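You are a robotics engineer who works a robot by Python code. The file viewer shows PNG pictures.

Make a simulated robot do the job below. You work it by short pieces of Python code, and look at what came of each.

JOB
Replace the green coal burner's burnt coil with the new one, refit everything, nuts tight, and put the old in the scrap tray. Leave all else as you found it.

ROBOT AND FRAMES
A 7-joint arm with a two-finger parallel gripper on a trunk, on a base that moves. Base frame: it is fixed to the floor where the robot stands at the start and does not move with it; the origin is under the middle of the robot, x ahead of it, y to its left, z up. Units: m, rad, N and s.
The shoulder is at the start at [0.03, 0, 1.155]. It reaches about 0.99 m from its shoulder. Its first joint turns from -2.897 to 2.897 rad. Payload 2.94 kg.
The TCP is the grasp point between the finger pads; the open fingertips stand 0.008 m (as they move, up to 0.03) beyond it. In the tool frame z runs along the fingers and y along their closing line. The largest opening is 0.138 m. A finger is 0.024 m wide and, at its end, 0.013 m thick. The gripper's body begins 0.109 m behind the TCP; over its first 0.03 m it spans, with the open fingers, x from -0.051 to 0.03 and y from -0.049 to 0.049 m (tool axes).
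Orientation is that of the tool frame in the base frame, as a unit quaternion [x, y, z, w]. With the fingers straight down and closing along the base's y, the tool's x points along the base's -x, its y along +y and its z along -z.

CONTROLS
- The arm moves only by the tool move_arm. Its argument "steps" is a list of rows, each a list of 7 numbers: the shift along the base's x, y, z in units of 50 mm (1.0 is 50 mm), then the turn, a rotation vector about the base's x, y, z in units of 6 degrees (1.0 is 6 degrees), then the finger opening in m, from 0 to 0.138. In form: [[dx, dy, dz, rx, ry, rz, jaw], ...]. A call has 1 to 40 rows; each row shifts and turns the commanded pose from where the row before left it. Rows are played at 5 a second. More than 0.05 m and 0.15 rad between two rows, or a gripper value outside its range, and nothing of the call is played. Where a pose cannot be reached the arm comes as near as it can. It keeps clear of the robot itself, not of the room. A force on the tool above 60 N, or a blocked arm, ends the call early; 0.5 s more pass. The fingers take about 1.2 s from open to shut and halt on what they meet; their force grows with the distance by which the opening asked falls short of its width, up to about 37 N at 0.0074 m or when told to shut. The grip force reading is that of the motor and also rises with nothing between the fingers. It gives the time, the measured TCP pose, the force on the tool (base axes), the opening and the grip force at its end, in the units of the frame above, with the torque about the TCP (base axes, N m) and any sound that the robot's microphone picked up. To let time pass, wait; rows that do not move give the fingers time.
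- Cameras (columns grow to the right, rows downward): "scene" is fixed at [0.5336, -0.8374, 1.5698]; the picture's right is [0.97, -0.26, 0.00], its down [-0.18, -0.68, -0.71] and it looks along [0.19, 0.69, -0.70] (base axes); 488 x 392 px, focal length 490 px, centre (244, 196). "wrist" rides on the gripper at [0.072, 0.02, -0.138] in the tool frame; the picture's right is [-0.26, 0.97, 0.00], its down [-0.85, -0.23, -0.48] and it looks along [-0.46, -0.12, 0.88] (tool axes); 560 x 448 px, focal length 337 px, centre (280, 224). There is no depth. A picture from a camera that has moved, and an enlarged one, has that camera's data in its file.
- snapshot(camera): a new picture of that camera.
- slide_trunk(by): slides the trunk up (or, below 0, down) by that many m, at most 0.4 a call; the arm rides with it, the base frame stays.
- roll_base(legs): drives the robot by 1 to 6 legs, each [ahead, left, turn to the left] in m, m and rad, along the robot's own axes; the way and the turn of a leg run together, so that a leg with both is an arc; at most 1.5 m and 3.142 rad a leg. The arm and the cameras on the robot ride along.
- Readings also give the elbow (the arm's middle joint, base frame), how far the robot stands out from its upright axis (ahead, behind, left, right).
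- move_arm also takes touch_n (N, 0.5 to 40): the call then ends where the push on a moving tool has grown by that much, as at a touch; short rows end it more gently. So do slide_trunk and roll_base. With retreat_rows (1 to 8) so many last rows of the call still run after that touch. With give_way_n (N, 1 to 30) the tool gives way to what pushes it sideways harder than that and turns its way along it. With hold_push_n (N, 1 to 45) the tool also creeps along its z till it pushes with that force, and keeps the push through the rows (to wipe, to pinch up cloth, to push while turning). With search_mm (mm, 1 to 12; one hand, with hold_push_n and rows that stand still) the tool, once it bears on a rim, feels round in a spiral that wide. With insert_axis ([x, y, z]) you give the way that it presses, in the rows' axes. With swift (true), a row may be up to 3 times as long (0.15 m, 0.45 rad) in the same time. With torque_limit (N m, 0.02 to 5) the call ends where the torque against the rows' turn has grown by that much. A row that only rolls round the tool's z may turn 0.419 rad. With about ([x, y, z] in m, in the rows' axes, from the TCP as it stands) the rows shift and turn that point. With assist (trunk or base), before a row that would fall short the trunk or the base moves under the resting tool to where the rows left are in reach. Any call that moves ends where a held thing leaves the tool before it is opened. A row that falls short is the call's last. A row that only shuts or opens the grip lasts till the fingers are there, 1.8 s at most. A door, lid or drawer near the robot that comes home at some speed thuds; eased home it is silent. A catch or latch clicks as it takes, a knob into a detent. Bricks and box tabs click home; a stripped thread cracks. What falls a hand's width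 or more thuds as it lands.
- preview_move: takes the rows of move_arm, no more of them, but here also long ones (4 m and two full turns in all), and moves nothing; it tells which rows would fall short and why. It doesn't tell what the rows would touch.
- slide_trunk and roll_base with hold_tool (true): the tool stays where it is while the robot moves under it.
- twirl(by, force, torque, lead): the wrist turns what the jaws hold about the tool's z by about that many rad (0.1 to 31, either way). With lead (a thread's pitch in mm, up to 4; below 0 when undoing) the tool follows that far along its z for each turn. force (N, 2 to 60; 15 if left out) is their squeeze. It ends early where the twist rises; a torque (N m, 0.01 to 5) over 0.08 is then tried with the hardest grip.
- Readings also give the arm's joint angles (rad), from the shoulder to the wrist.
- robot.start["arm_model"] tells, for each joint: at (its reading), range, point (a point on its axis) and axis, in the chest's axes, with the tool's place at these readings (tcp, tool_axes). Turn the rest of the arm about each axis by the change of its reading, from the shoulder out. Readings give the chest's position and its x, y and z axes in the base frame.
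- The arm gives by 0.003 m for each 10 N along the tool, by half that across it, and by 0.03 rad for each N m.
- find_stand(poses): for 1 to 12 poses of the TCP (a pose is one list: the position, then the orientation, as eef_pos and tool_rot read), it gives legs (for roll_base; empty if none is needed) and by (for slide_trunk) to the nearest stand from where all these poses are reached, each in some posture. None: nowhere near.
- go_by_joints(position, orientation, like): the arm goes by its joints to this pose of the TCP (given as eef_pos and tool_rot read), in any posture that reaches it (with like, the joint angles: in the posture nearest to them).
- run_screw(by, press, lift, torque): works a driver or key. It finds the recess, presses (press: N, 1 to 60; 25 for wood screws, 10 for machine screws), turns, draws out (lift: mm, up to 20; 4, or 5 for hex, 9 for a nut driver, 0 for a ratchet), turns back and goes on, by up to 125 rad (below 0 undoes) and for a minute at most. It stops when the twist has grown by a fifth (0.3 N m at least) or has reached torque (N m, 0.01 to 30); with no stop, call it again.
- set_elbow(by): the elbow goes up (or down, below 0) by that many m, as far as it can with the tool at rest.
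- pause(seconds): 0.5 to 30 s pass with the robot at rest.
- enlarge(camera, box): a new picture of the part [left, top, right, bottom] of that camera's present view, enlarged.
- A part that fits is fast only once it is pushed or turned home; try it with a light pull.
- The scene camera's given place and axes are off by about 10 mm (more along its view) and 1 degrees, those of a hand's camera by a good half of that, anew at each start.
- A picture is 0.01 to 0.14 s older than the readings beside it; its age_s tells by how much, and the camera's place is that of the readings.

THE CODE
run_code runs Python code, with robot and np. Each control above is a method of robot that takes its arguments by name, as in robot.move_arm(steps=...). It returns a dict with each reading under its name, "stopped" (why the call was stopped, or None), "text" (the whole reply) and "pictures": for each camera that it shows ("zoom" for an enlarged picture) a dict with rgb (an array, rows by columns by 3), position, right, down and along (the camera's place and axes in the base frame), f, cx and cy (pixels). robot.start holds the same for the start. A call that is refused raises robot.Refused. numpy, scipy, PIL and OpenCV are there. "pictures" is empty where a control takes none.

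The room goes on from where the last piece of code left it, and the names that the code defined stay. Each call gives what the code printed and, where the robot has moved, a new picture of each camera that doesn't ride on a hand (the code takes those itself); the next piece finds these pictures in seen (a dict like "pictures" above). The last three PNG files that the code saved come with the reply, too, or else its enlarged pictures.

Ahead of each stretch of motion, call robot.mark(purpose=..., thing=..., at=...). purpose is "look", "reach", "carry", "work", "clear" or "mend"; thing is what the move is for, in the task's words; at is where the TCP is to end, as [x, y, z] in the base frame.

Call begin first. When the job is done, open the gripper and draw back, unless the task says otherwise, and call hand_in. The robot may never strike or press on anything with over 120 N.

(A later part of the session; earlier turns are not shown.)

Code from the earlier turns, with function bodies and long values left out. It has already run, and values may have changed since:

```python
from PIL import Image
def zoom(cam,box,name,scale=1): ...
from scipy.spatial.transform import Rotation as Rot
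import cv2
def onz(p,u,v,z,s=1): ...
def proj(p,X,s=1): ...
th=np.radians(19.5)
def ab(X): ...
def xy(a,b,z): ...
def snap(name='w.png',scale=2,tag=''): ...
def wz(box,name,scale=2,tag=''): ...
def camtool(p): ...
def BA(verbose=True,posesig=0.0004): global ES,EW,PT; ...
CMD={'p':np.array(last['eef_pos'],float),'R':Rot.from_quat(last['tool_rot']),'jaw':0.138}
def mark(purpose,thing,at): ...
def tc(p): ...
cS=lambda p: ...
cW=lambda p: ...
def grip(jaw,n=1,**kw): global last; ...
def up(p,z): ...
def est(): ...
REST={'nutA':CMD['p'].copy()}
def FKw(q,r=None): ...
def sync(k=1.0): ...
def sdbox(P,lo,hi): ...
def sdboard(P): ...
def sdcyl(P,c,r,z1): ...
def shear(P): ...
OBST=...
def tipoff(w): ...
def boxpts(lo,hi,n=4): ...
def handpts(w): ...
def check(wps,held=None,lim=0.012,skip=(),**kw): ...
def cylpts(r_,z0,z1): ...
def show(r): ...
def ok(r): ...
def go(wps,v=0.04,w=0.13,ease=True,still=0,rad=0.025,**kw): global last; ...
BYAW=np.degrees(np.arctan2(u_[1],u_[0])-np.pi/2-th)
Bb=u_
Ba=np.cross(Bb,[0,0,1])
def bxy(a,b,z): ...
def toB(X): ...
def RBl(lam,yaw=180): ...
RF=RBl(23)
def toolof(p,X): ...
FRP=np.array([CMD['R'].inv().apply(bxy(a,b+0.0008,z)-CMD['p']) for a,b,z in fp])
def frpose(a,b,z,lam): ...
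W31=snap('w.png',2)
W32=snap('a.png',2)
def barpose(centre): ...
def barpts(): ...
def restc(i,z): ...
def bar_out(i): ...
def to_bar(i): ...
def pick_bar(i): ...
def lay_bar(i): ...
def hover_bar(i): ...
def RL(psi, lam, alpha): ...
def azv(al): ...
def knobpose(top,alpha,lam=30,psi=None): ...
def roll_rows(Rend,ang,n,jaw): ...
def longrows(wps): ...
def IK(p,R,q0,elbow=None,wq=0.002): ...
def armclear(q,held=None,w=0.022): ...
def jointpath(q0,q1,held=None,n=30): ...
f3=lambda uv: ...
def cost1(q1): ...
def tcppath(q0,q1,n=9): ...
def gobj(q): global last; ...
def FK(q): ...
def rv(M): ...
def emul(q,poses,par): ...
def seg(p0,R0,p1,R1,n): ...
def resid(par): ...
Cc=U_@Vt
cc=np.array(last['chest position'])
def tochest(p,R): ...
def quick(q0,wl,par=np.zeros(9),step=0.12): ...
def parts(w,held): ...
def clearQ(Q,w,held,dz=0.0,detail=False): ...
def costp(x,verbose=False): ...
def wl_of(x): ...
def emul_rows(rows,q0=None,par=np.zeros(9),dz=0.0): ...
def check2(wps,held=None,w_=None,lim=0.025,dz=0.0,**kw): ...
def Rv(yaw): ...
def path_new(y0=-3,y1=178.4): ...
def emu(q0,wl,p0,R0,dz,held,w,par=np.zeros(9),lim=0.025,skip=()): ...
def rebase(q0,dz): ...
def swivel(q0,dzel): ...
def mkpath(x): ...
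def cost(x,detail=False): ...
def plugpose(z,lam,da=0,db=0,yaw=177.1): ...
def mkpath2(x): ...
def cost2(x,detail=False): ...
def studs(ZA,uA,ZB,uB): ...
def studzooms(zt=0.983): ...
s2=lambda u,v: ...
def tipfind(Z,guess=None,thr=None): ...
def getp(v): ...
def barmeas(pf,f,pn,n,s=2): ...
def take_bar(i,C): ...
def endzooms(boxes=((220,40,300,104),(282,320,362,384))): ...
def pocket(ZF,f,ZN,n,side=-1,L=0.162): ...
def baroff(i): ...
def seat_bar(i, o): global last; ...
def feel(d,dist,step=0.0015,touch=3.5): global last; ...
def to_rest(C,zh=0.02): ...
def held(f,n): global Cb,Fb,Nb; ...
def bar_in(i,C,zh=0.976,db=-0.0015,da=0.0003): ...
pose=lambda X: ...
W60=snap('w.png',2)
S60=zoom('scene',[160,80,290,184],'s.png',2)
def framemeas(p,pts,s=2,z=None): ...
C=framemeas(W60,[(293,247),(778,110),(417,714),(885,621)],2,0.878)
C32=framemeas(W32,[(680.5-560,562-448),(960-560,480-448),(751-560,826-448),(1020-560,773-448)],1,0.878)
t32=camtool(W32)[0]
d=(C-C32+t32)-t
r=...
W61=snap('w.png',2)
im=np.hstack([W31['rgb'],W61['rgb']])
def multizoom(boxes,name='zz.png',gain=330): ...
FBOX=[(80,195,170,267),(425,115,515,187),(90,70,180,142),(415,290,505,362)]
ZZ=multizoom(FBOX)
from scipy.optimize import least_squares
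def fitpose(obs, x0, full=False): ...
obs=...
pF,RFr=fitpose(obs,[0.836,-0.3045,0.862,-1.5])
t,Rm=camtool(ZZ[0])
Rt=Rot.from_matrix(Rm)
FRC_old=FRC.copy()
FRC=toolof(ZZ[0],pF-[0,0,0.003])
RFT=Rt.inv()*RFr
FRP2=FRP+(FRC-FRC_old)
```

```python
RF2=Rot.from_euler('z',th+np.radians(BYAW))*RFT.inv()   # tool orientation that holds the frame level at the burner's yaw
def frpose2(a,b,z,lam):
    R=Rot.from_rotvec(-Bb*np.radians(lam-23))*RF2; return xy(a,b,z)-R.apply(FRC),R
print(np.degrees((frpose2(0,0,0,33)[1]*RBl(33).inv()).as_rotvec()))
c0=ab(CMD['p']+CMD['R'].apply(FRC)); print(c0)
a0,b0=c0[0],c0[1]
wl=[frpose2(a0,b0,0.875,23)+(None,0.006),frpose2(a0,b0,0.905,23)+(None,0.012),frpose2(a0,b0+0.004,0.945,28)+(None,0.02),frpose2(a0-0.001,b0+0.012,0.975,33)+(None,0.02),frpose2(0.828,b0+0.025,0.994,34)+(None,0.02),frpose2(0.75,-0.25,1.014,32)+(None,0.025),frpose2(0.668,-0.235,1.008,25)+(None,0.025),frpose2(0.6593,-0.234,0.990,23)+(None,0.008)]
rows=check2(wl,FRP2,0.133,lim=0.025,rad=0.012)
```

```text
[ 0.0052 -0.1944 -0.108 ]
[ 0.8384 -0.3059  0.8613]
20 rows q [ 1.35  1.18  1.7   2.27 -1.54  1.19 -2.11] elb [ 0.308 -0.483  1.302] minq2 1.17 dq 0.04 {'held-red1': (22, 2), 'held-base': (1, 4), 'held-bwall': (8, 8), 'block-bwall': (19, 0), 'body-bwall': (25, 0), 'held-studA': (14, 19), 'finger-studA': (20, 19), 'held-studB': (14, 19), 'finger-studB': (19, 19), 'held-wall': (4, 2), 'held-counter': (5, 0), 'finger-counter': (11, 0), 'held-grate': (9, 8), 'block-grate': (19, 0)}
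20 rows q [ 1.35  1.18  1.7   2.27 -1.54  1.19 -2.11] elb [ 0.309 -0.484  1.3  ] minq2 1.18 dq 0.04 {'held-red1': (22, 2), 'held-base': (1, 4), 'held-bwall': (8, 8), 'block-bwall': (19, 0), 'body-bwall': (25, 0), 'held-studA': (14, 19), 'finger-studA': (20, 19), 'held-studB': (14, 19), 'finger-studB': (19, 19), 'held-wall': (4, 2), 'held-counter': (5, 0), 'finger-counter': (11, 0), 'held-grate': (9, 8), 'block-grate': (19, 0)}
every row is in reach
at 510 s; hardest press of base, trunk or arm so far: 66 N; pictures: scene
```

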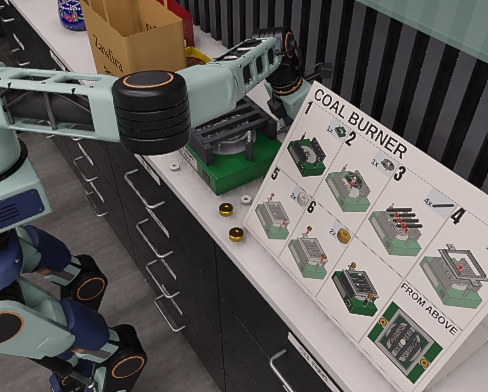

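```python
a0=c0[0]-0.001
wl=[frpose2(a0,b0,0.875,23)+(None,0.006),frpose2(a0,b0,0.912,23.5)+(None,0.012),frpose2(a0,b0+0.004,0.95,28)+(None,0.02),frpose2(a0-0.001,b0+0.012,0.98,33)+(None,0.02),frpose2(0.828,b0+0.025,0.999,34)+(None,0.02),frpose2(0.75,-0.25,1.016,32)+(None,0.025),frpose2(0.668,-0.235,1.008,25)+(None,0.025),frpose2(0.6593,-0.234,0.990,23)+(None,0.006)]
rows=check2(wl,FRP2,0.133,lim=0.025,rad=0.012)
mark('carry','frame onto the studs',frpose2(0.6593,-0.234,0.960,23)[0])
r=go(wl,rad=0.012,still=2)
W62=snap('w.png',2)
ZZ2=multizoom(FBOX)
S62=zoom('scene',[215,105,275,153],'s.png',2)
```

```text
21 rows q [ 1.35  1.17  1.7   2.27 -1.53  1.19 -2.11] elb [ 0.308 -0.483  1.303] minq2 1.17 dq 0.04 {'fore-shelf': (24, 10), 'WC-shelf': (24, 10), 'held-red1': (22, 2), 'held-base': (1, 4), 'held-bwall': (8, 8), 'block-bwall': (19, 0), 'body-bwall': (25, 0), 'held-studA': (14, 20), 'finger-studA': (20, 20), 'held-studB': (13, 20), 'finger-studB': (19, 20), 'held-wall': (4, 0), 'held-counter': (5, 0), 'finger-counter': (11, 0), 'held-grate': (9, 8), 'block-grate': (19, 0), 'body-grate': (25, 0)}
21 rows q [ 1.35  1.18  1.7   2.27 -1.54  1.19 -2.11] elb [ 0.309 -0.484  1.302] minq2 1.18 dq 0.04 {'fore-shelf': (24, 10), 'WC-shelf': (24, 10), 'held-red1': (22, 2), 'held-base': (1, 4), 'held-bwall': (8, 8), 'block-bwall': (19, 0), 'body-bwall': (25, 0), 'held-studA': (14, 20), 'finger-studA': (20, 20), 'held-studB': (13, 20), 'finger-studB': (19, 20), 'held-wall': (4, 0), 'held-counter': (5, 0), 'finger-counter': (11, 0), 'held-grate': (9, 8), 'block-grate': (19, 0), 'body-grate': (25, 0)}
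every row is in reach
t 514.6 ab [ 0.6557 -0.2331  1.0088] err(mm) [ 0.1  0.5 -1. ] yaw -181.8 roterr [-0.002 -0.001 -0.003] WC [ 0.549 -0.229  1.259] elb [ 0.306 -0.481  1.302] 
   F [ 0.7  0.1 -3.1] T [-0.02  0.04  0.03] w 0.1339 gf 36.8 q [1.354, 1.166, 1.705, 2.272, -1.527, 1.183, -2.108]
   > mean force: [-0.47, 0.03, -2.73]
at 515 s; hardest press of base, trunk or arm so far: 66 N; pictures: scene, w.png, zz.png, s.png
```

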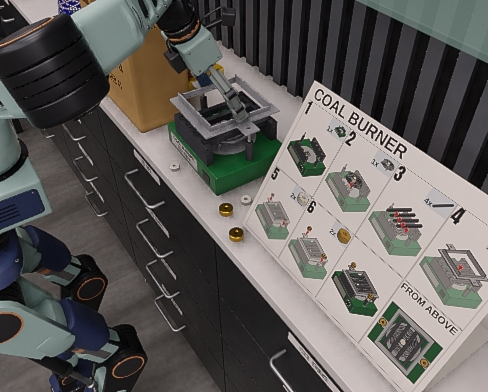

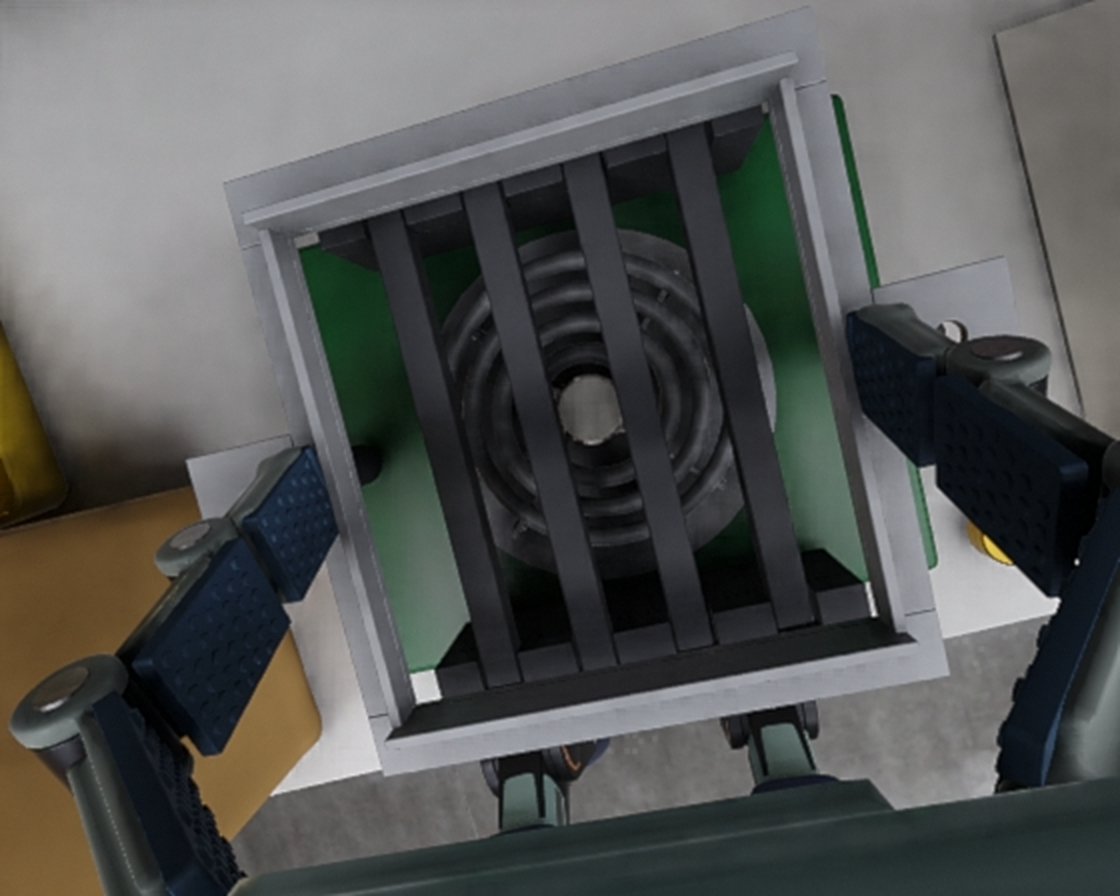

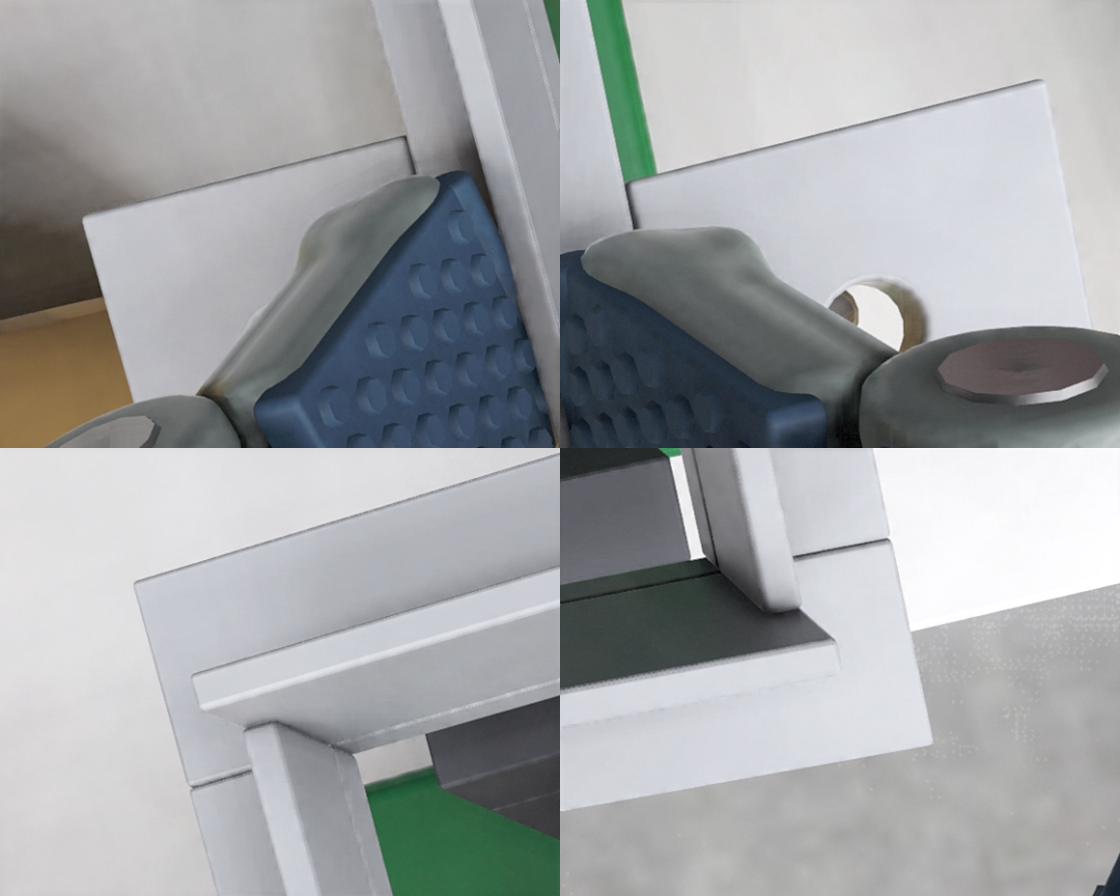

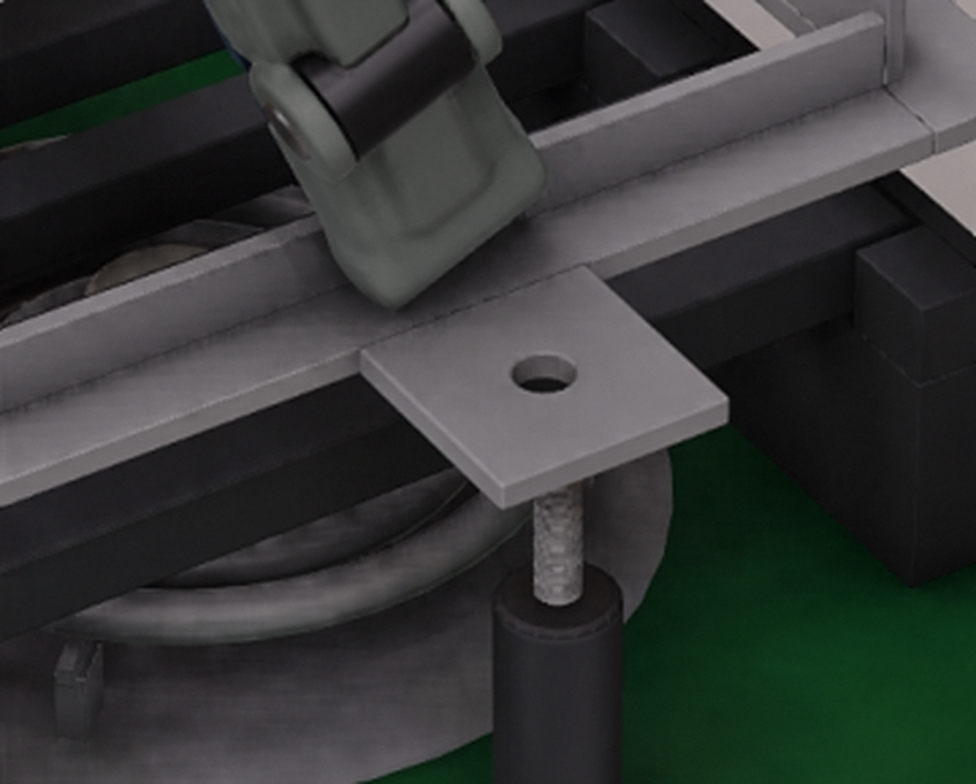

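```python
WBOX=[(135,100,195,148),(345,40,405,88),(195,310,255,358),(395,270,455,318)]
ZW=multizoom(WBOX,gain=420)
for Z,(sa,sb) in zip(ZW,((1,1),(1,-1),(-1,1),(-1,-1))): print(np.round(proj(cW(Z),bxy(sa*0.069,sb*0.070,0.9598))))
t,Rm=camtool(ZW[0]); print(toB(t+Rm@FRC))
print('scene hole',ab(onz(cS(S62),544,372,0.9925,2)),proj(cS(S62),up(PT['nutA'],0.9925),2),proj(cS(S62),up(PT['nutA'],0.960),2))
```

```text
[260. 258.]
[377. 231.]
[210. 224.]
[360. 197.]
[0.     0.0015 0.9898]
scene hole [ 0.6556 -0.3269  0.9925] [555.913  373.5027] [555.1647 589.9024]
at 515 s; hardest press of base, trunk or arm so far: 66 N; pictures: zz.png
```

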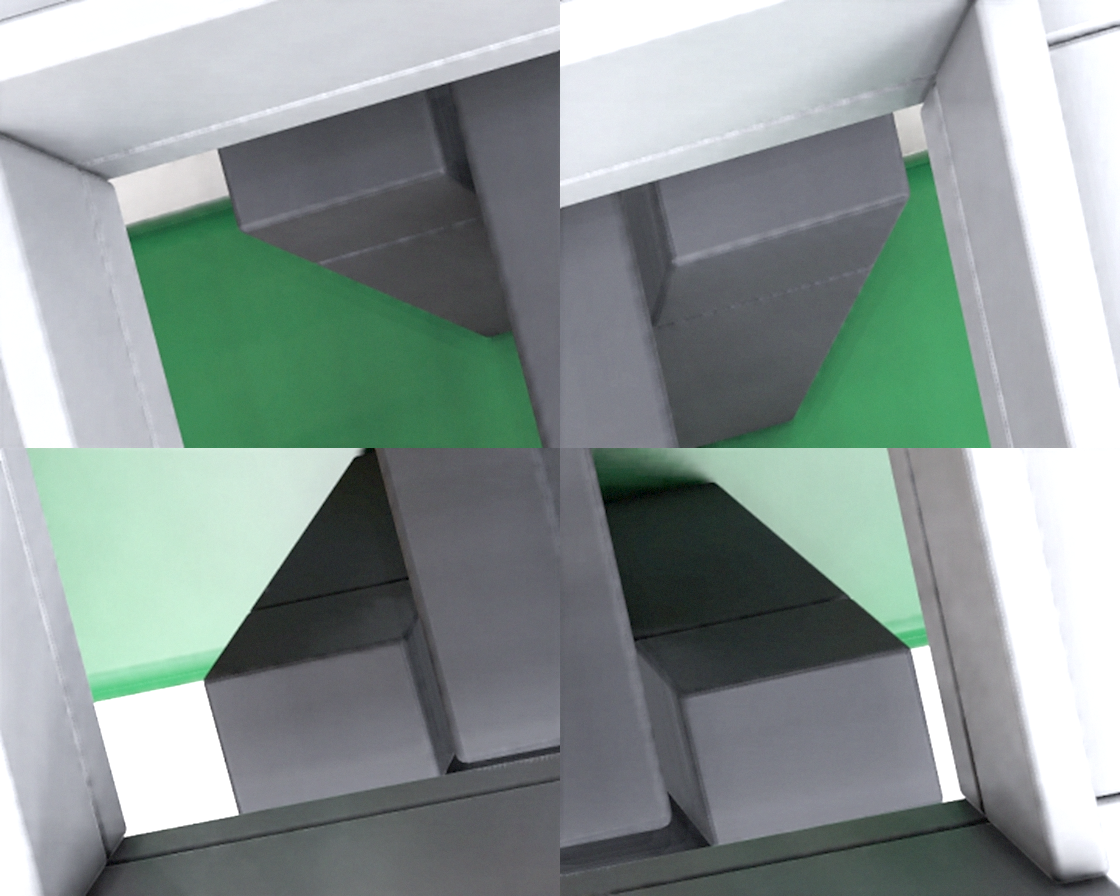

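```python
def frameoff(uvs,ha=0.070):
    obs=[(Z,uv,(sa*ha,sb*0.070,0)) for Z,uv,(sa,sb) in zip(ZW,uvs,((1,1),(1,-1),(-1,1),(-1,-1)))]
    pB,RB_=fitpose(obs,[0.6593,-0.234,0.96,-1.6])
    t,Rm=camtool(ZW[0]); Rf=Rot.from_matrix(Rm)*RFT; pf_=t+Rm@FRC
    o=pB-pf_; rv_=np.degrees(ab((RB_*Rf.inv()).as_rotvec()))
    print('offset mm',np.round([o@Ba*1e3,o@Bb*1e3,o[2]*1e3],1),'rot deg',np.round(rv_,2)); return o,rv_
o,rv_=frameoff([(241,231),(348,197),(204,232),(349,199)])
```

```text
fit [ 0.6604 -0.2331  0.9599 -1.4506] res px [-0.4  0.4  0.5  0.2 -0.2 -0.3  0.1 -0.3]
offset mm [  1.   -0.6 -29.9] rot deg [-0.04  0.01  0.21]
at 515 s; hardest press of base, trunk or arm so far: 66 N; pictures: none, as the robot has not moved
```

```python
d=0.0009*Ba-0.0006*Bb+[0,0,-0.003]
rows=[list(d/0.05)+[0,0,0.15/6,0.122]]+[[0,0,-0.0012/0.05,0,0,0,0.122]]*7+[[0,0,-0.002/0.05,0,0,0,0.122]]*8+[[0,0,-0.0012/0.05,0,0,0,0.122]]*6
dz=sum(x[2] for x in rows)*0.05; print(dz)
r=robot.move_arm(steps=rows,touch_n=4.5); last=r
CMD['p']=CMD['p']+[d[0],d[1],dz]; CMD['R']=Rot.from_euler('z',np.radians(0.15))*CMD['R']; show(r)
if r['stopped']: CMD['p'][2]=est()[0][2]
W63=snap('w.png',2); t,Rm=camtool(W63); print(toB(t+Rm@FRC))
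S63=zoom('scene',[160,80,290,184],'s.png',2)
```

```text
-0.034600000000000006
t 519.2 ab [ 0.6578 -0.2338  0.9814] err(mm) [1.3 0.5 6.2] yaw -181.9 roterr [-0.    -0.001 -0.006] WC [ 0.551 -0.23   1.231] elb [ 0.318 -0.488  1.289] 
   F [ 0.6 -0.  -2.6] T [ 0.01  0.03 -0.01] w 0.1339 gf 37.6 q [1.333, 1.199, 1.628, 2.29, -1.613, 1.154, -2.073]
   > stopped in row 20: the force on the tool changed by as much as was asked; the commanded pose now lies on the row's line, as far along as the tool got
[ 0.0012 -0.0001  0.961 ]
at 519 s; hardest press of base, trunk or arm so far: 66 N; pictures: scene, w.png, s.png
```

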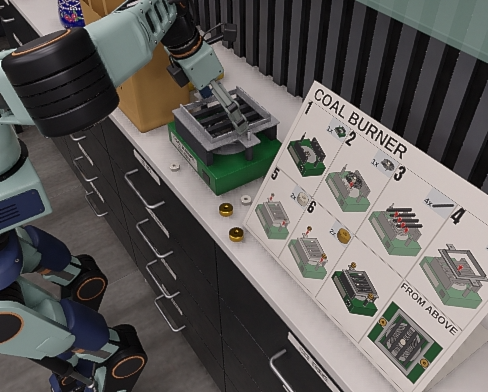

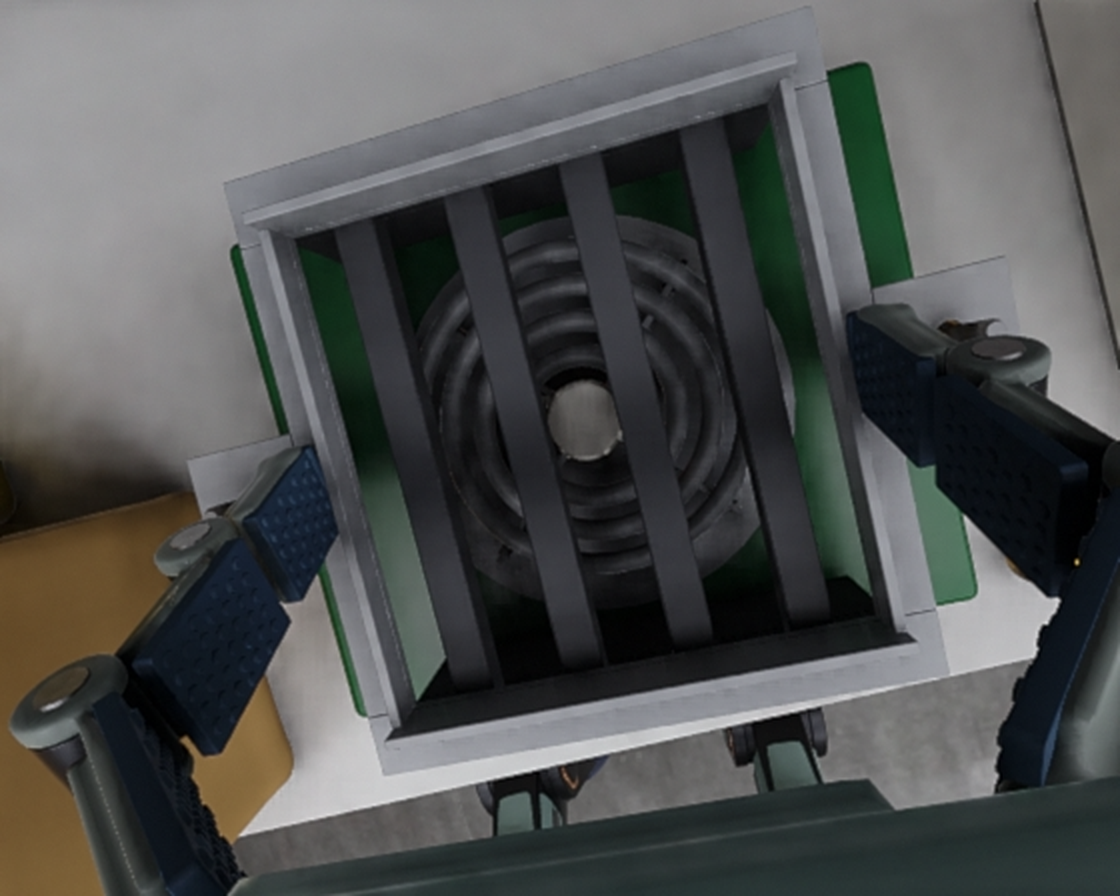

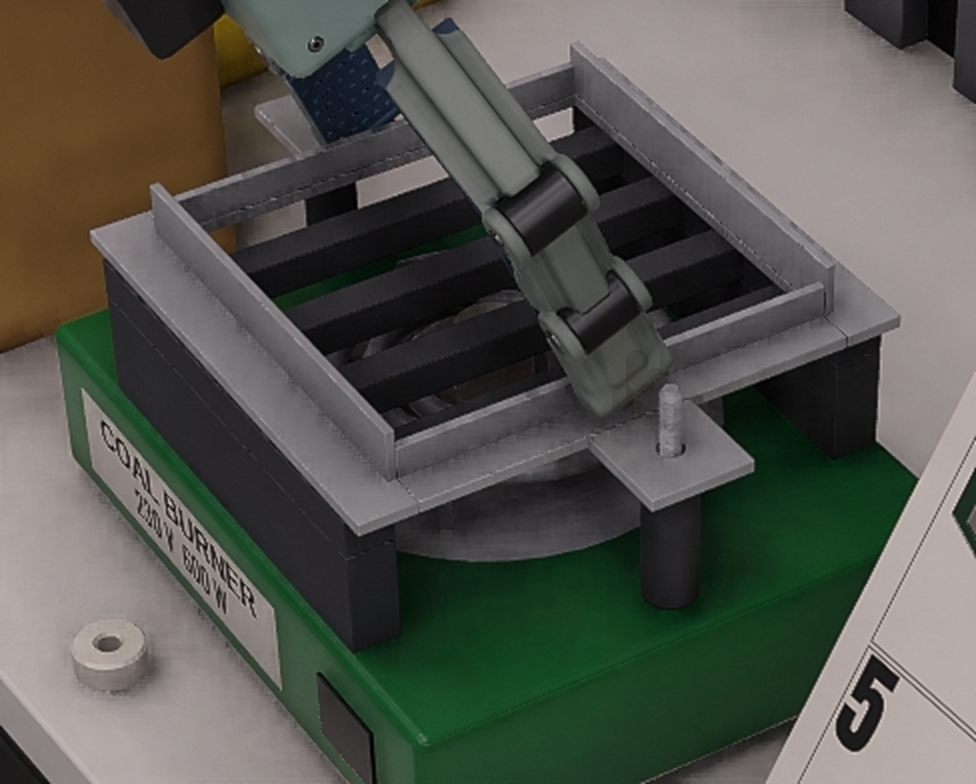

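```python
Z=zoom('scene',[120,0,260,112],'s.png',2)
c=cS(Z); pts,axs,p_,R_=FKw(np.array(last['joint angles']))
im=np.array(Image.open('s.png').convert('RGB')).copy()
def P2(X): return tuple(int(round(v)) for v in proj(c,X,2))
wc=pts[5]
for k,col in ((4,(255,0,0)),(5,(0,255,0)),(6,(0,128,255))):
    for s in np.arange(-0.06,0.061,0.01): cv2.circle(im,P2(wc+axs[k]*s),3 if abs(s)>1e-6 else 6,col,-1)
Image.fromarray(im).save('s.png'); print(ab(wc),[np.round(ab(a),2) for a in axs[4:]])
print(REST)
```

```text
[ 0.5495 -0.2292  1.2291] [array([ 0.59,  0.78, -0.2 ]), array([-0.79,  0.5 , -0.35]), array([ 0.4 , -0.01, -0.92])]
{'nutA': array([ 0.6642, -0.2433,  0.8944]), 'nutB': array([ 0.6595, -0.1759,  0.8939]), 'spA': array([ 0.7047, -0.1553,  0.8903]), 'spB': array([ 0.5817, -0.0179,  0.8903])}
at 519 s; hardest press of base, trunk or arm so far: 66 N; pictures: s.png
```

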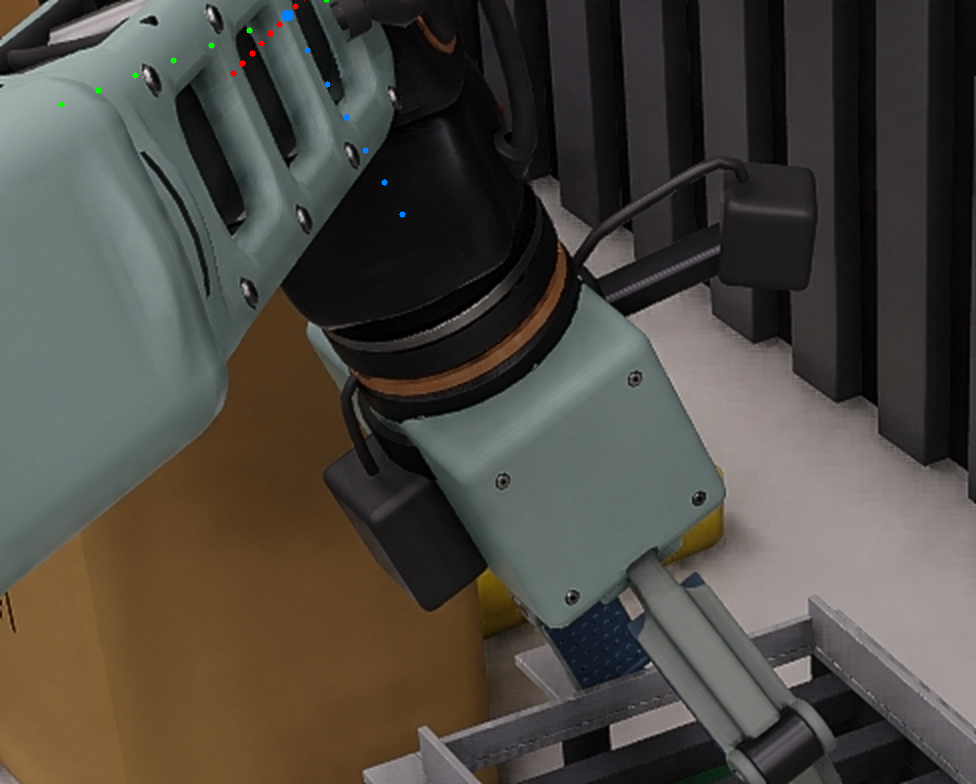

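```python
def walk(v,depth=0):
    if isinstance(v,dict) and 'text' in v and isinstance(v['text'],str): yield v
    elif isinstance(v,(list,tuple)) and depth<2:
        for x in v: yield from walk(x,depth+1)
    elif isinstance(v,dict) and depth<2:
        for x in v.values(): yield from walk(x,depth+1)
for k,v in list(globals().items()):
    if k.startswith('_'): continue
    for r_ in walk(v):
        if 'roll' in r_['text'] or 'twist' in r_['text']: print(k,r_.get('time_s'),r_.get('joint angles'),r_.get('elbow'),[l for l in r_['text'].split('\n') if 'roll' in l or 'twist' in l])
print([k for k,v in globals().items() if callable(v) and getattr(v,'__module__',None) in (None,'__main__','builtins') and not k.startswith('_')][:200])
z=zoom('scene',[245,170,405,330],'s.png',2)
z=zoom('scene',[330,250,488,392],'s2.png',2)
```

```text
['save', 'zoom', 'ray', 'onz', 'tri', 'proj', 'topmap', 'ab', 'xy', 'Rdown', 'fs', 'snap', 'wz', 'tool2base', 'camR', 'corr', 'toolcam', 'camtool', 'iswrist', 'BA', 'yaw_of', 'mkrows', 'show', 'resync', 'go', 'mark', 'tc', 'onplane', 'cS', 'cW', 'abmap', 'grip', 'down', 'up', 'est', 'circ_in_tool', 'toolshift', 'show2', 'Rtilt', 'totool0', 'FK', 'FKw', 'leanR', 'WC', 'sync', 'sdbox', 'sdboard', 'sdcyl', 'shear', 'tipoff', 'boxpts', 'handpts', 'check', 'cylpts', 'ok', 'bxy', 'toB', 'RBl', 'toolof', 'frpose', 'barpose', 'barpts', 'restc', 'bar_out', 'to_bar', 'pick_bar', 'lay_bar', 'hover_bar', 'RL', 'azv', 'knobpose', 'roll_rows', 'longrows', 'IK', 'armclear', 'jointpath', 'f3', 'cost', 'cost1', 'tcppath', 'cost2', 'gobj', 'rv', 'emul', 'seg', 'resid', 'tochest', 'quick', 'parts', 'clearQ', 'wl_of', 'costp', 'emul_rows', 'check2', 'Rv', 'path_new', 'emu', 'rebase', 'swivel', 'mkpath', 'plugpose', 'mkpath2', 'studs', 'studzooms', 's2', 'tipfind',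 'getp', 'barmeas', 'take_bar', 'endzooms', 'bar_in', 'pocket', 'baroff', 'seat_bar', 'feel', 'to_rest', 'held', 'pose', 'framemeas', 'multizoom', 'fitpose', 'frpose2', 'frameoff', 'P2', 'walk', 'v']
at 519 s; hardest press of base, trunk or arm so far: 66 N; pictures: s.png, s2.png
```

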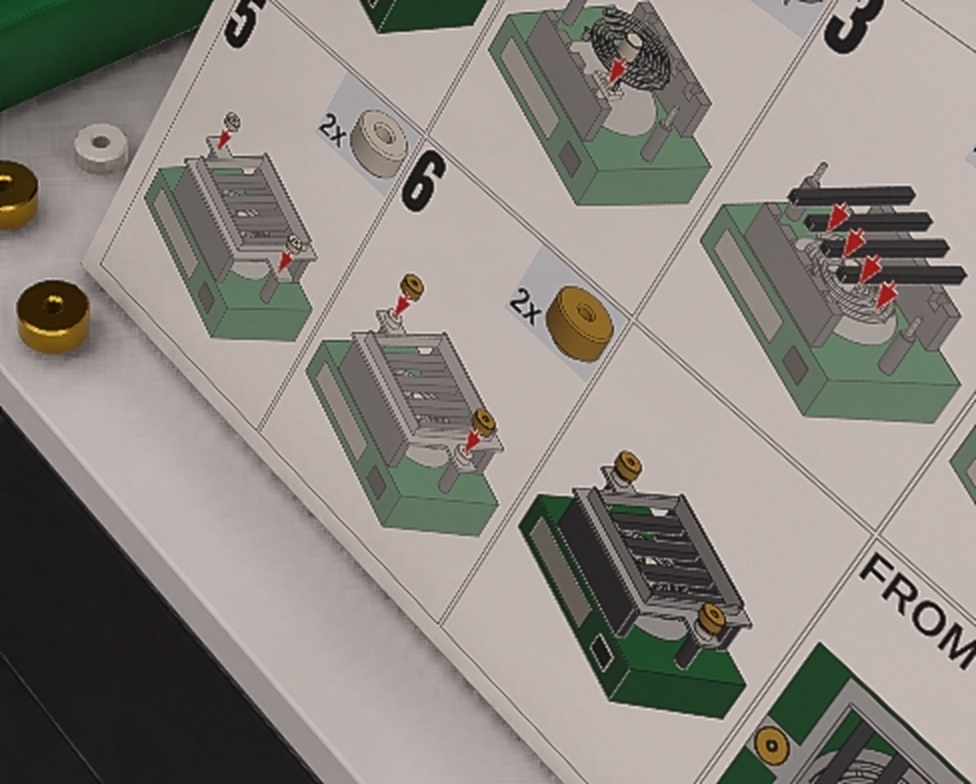

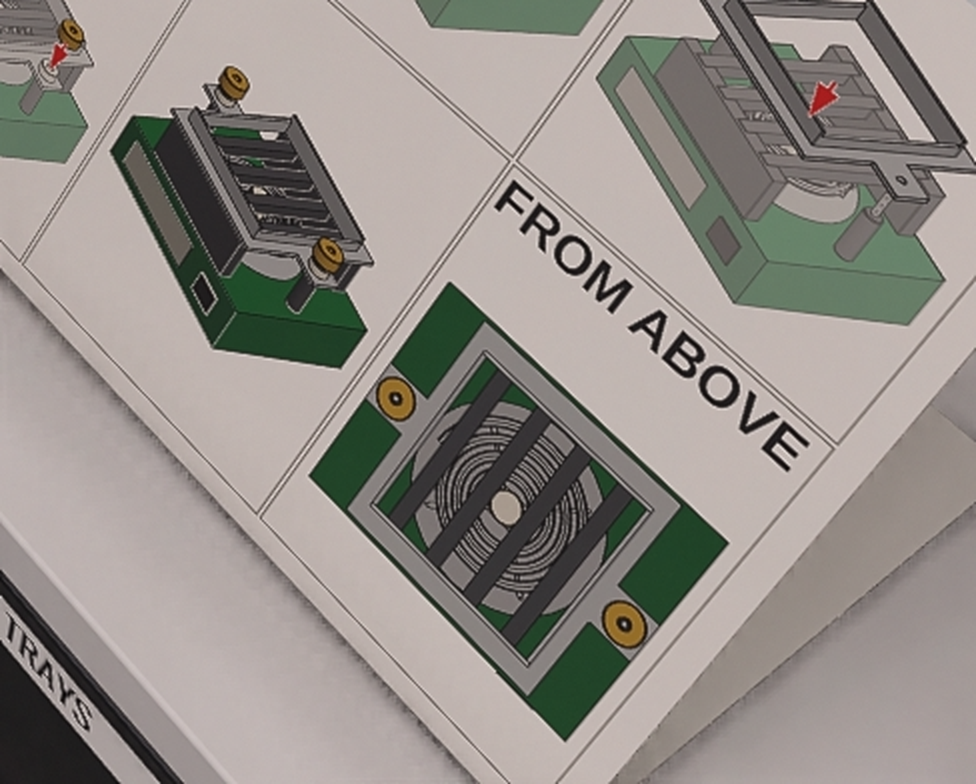

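```python
def sdframe(P):
    Pb=np.stack([(P[:,0]-0.6593)*np.cos(np.radians(BYAW))+(P[:,1]+0.234)*np.sin(np.radians(BYAW)),-(P[:,0]-0.6593)*np.sin(np.radians(BYAW))+(P[:,1]+0.234)*np.cos(np.radians(BYAW)),P[:,2]],1)
    return np.minimum(np.minimum(sdbox(Pb,[-0.085,-0.078,0.96],[0.085,0.078,0.963]),sdbox(Pb,[-0.016,-0.11,0.96],[0.016,0.11,0.963])),sdbox(Pb,[-0.07,-0.067,0.96],[0.07,0.067,0.979]))
OBST['frame']=sdframe; OBST.pop('grate',None); OBST.pop('coil',None)
p0=CMD['p'].copy(); ps=REST['spB']; print(ab(ps))
wl=[(p0+[0,0,0.025],None,0.138,0.012),(xy(0.62,-0.228,1.035),RBl(16),0.09,0.03),(xy(0.545,-0.213,1.025),RBl(4),0.04,0.03),(up(ps,0.96),Rv(178.4),0.032,0.03),(up(ps,0.915),Rv(178.4),0.032,0.02)]
rows=check(wl,None,lim=0.025); rows=check2(wl,None,0.032,lim=0.025)
Q=emul_rows(rows)
for de in (0.1,0.15,0.2,0.22):
    q=swivel(Q[-1],de); print(de,np.round(q,2),np.round(ab(Cc@FK(q)[0][3]+cc),3))
```

```text
[ 0.5423 -0.2111  0.8903]
12 rows; {'finger-base': (14, 11), 'finger-fwall': (17, 7), 'finger-studA': (10, 1), 'finger-studB': (11, 1), 'finger-frame': (-3, 0), 'knuckle-base': (15, 11), 'knuckle-fwall': (14, 9), 'knuckle-frame': (16, 9)} | every row is in reach
12 rows q [ 1.27  1.22  1.5   2.34 -1.36  1.28 -2.09] elb [ 0.338 -0.481  1.282] minq2 1.12 dq 0.06 {'knuckle-base': (15, 11), 'finger-base': (14, 11), 'knuckle-fwall': (14, 9), 'finger-fwall': (17, 7), 'knuckle-frame': (6, 0), 'finger-frame': (-9, 1)}
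12 rows q [ 1.26  1.15  1.47  2.34 -1.33  1.21 -2.11] elb [ 0.338 -0.473  1.302] minq2 1.13 dq 0.06 {'knuckle-base': (15, 11), 'finger-base': (14, 11), 'knuckle-fwall': (14, 9), 'finger-fwall': (17, 7), 'knuckle-frame': (6, 0), 'finger-frame': (-9, 1)}
every row is in reach
0.1 [ 1.2   0.88  1.31  2.34 -1.17  0.94 -2.21] [ 0.338 -0.421  1.382]
0.15 [ 1.1   0.68  1.13  2.34 -0.99  0.74 -2.35] [ 0.341 -0.364  1.432]
0.2 [ 0.58  0.39  0.51  2.34 -0.4   0.49 -2.87] [ 0.353 -0.244  1.481]
0.22 [ 0.13  0.35  0.    2.34 -0.    0.45 -3.24] [ 0.36  -0.188  1.487]
at 519 s; hardest press of base, trunk or arm so far: 66 N; pictures: scene
```

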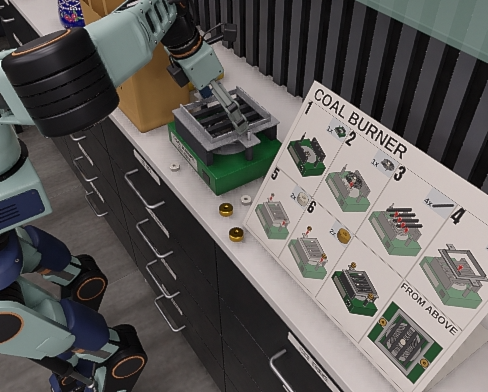

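```python
mark('clear','frame, seated on the studs',p0+[0,0,0.025])
r=grip(0.138)
mark('reach','first spacer',ps)
wl=[(p0+[0,0,0.027],None,0.138,0.012),(xy(0.62,-0.228,1.037),RBl(16),0.09,0.03),(xy(0.543,-0.213,1.025),RBl(4),0.04,0.03),(up(ps,0.96),Rv(178.4),0.032,0.03),(up(ps,0.915),Rv(178.4),0.032,0.02)]
r=go(wl,still=1); CMD['w']=0.032
W64=snap('w.png',2)
Z64=wz([225,155,355,275],'wz.png',2)
Z=zoom('scene',[100,0,240,112],'s.png',2)
```

```text
t 519.6 ab [ 0.658  -0.2339  0.9817] err(mm) [1.5 0.5 0.6] yaw -181.9 roterr [-0.    -0.001 -0.006] WC [ 0.551 -0.23   1.232] elb [ 0.318 -0.488  1.289] 
   F [0.4 0.4 0.8] T [-0.04 -0.02  0.  ] w 0.1381 gf 0.1 q [1.333, 1.199, 1.628, 2.288, -1.613, 1.154, -2.073]
   > mean force: [0.43, -0.12, -0.98]
t 522.5 ab [ 0.5412 -0.2111  0.913 ] err(mm) [-1.1  0.  -2. ] yaw -181.8 roterr [ 0.001 -0.004 -0.003] WC [ 0.54  -0.211  1.185] elb [ 0.335 -0.483  1.28 ] 
   F [ 0.3 -0.5 -0.4] T [0.   0.01 0.  ] w 0.0324 gf 0.1 q [1.272, 1.215, 1.504, 2.349, -1.358, 1.276, -2.086]
at 523 s; hardest press of base, trunk or arm so far: 66 N; pictures: scene, w.png, wz.png, s.png
```

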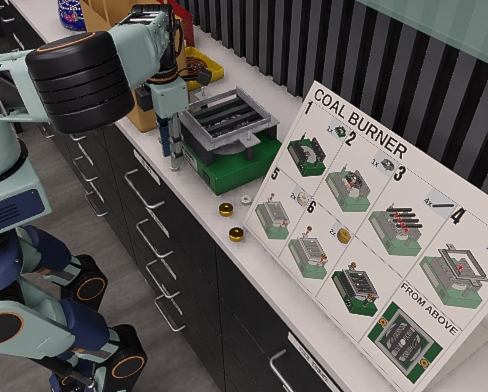

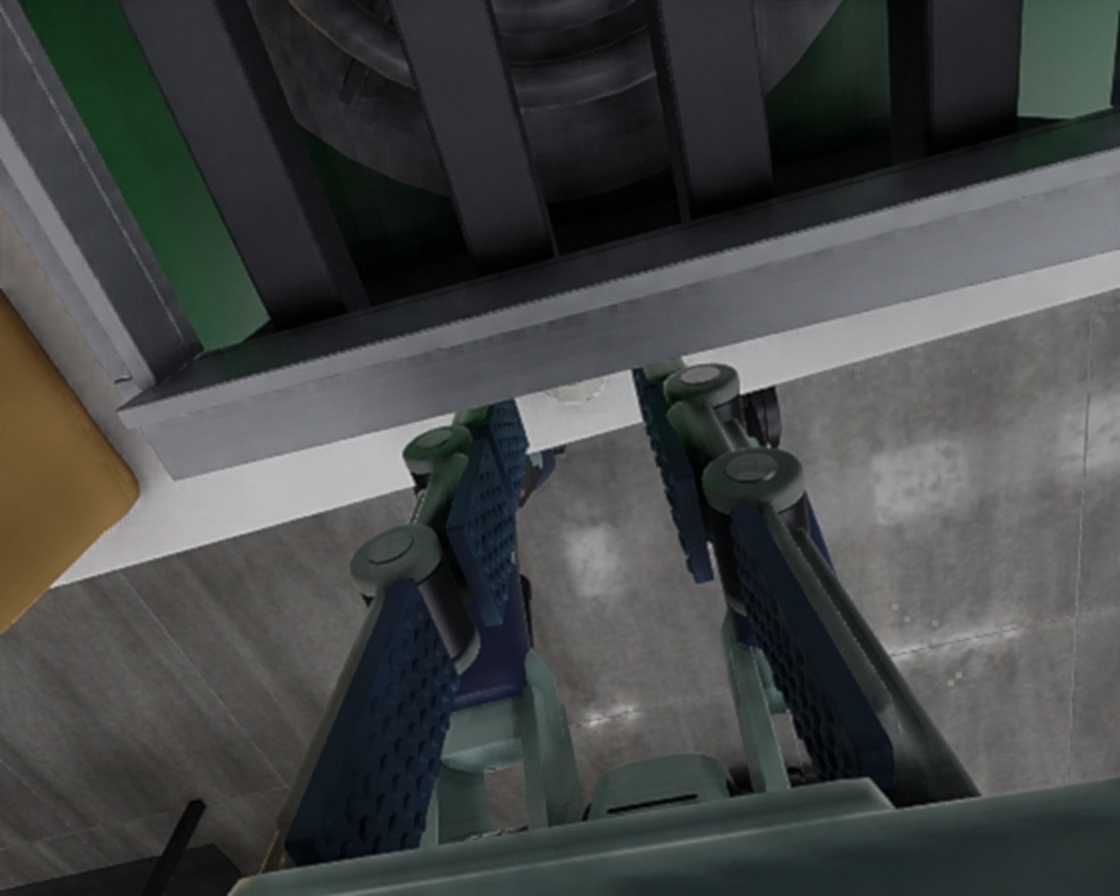

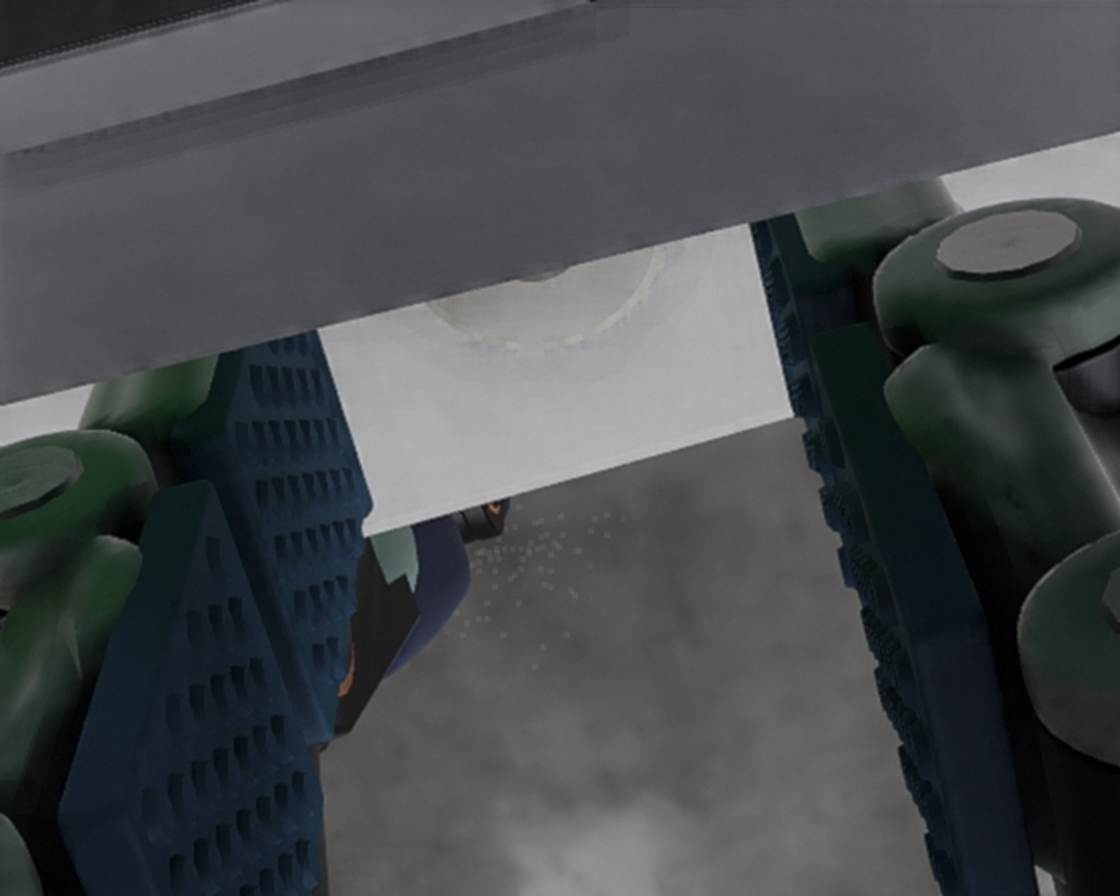

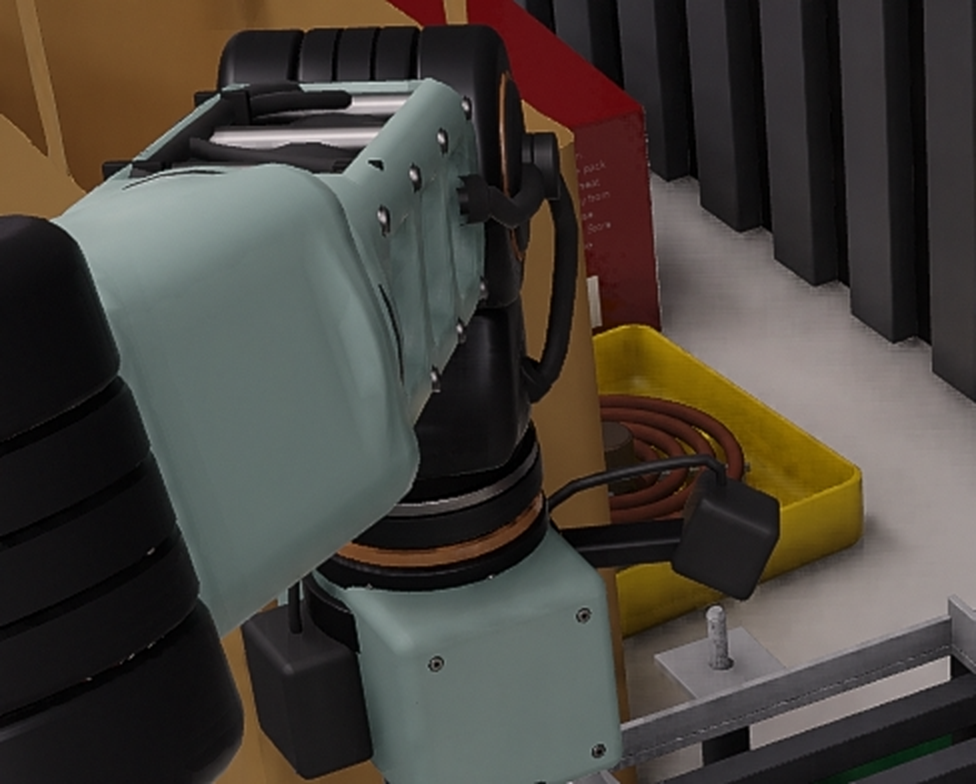

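```python
print(ab(onz(cW(Z64),535,352,0.8685,2)),ab(onz(cW(Z64),540,281,0.869,2)),ab(onz(cS(S60),107,641,0.869,2)),ab(camtool(Z64)[0]))
r=robot.set_elbow(by=0.19); last=r; show(r)
Z65=wz([225,155,355,275],'wz.png',2)
S65=zoom('scene',[150,135,210,183],'s.png',2)
print(ab(camtool(Z65)[0]))
```

```text
[ 0.5294 -0.2081  0.8685] [ 0.5355 -0.2103  0.869 ] [ 0.541  -0.2105  0.869 ] [ 0.5399 -0.2115  0.9156]
t 524.3 ab [ 0.5415 -0.2102  0.9132] err(mm) [-0.8  0.9 -1.8] yaw -181.8 roterr [ 0.001 -0.006 -0.003] WC [ 0.54  -0.21   1.185] elb [ 0.342 -0.295  1.464] 
   F [ 0.6  0.4 -0.8] T [-0.03 -0.02  0.  ] w 0.0324 gf 0.1 q [0.871, 0.473, 0.84, 2.349, -0.682, 0.565, -2.608]
[ 0.5403 -0.211   0.9153]
at 524 s; hardest press of base, trunk or arm so far: 66 N; pictures: scene, wz.png, s.png
```

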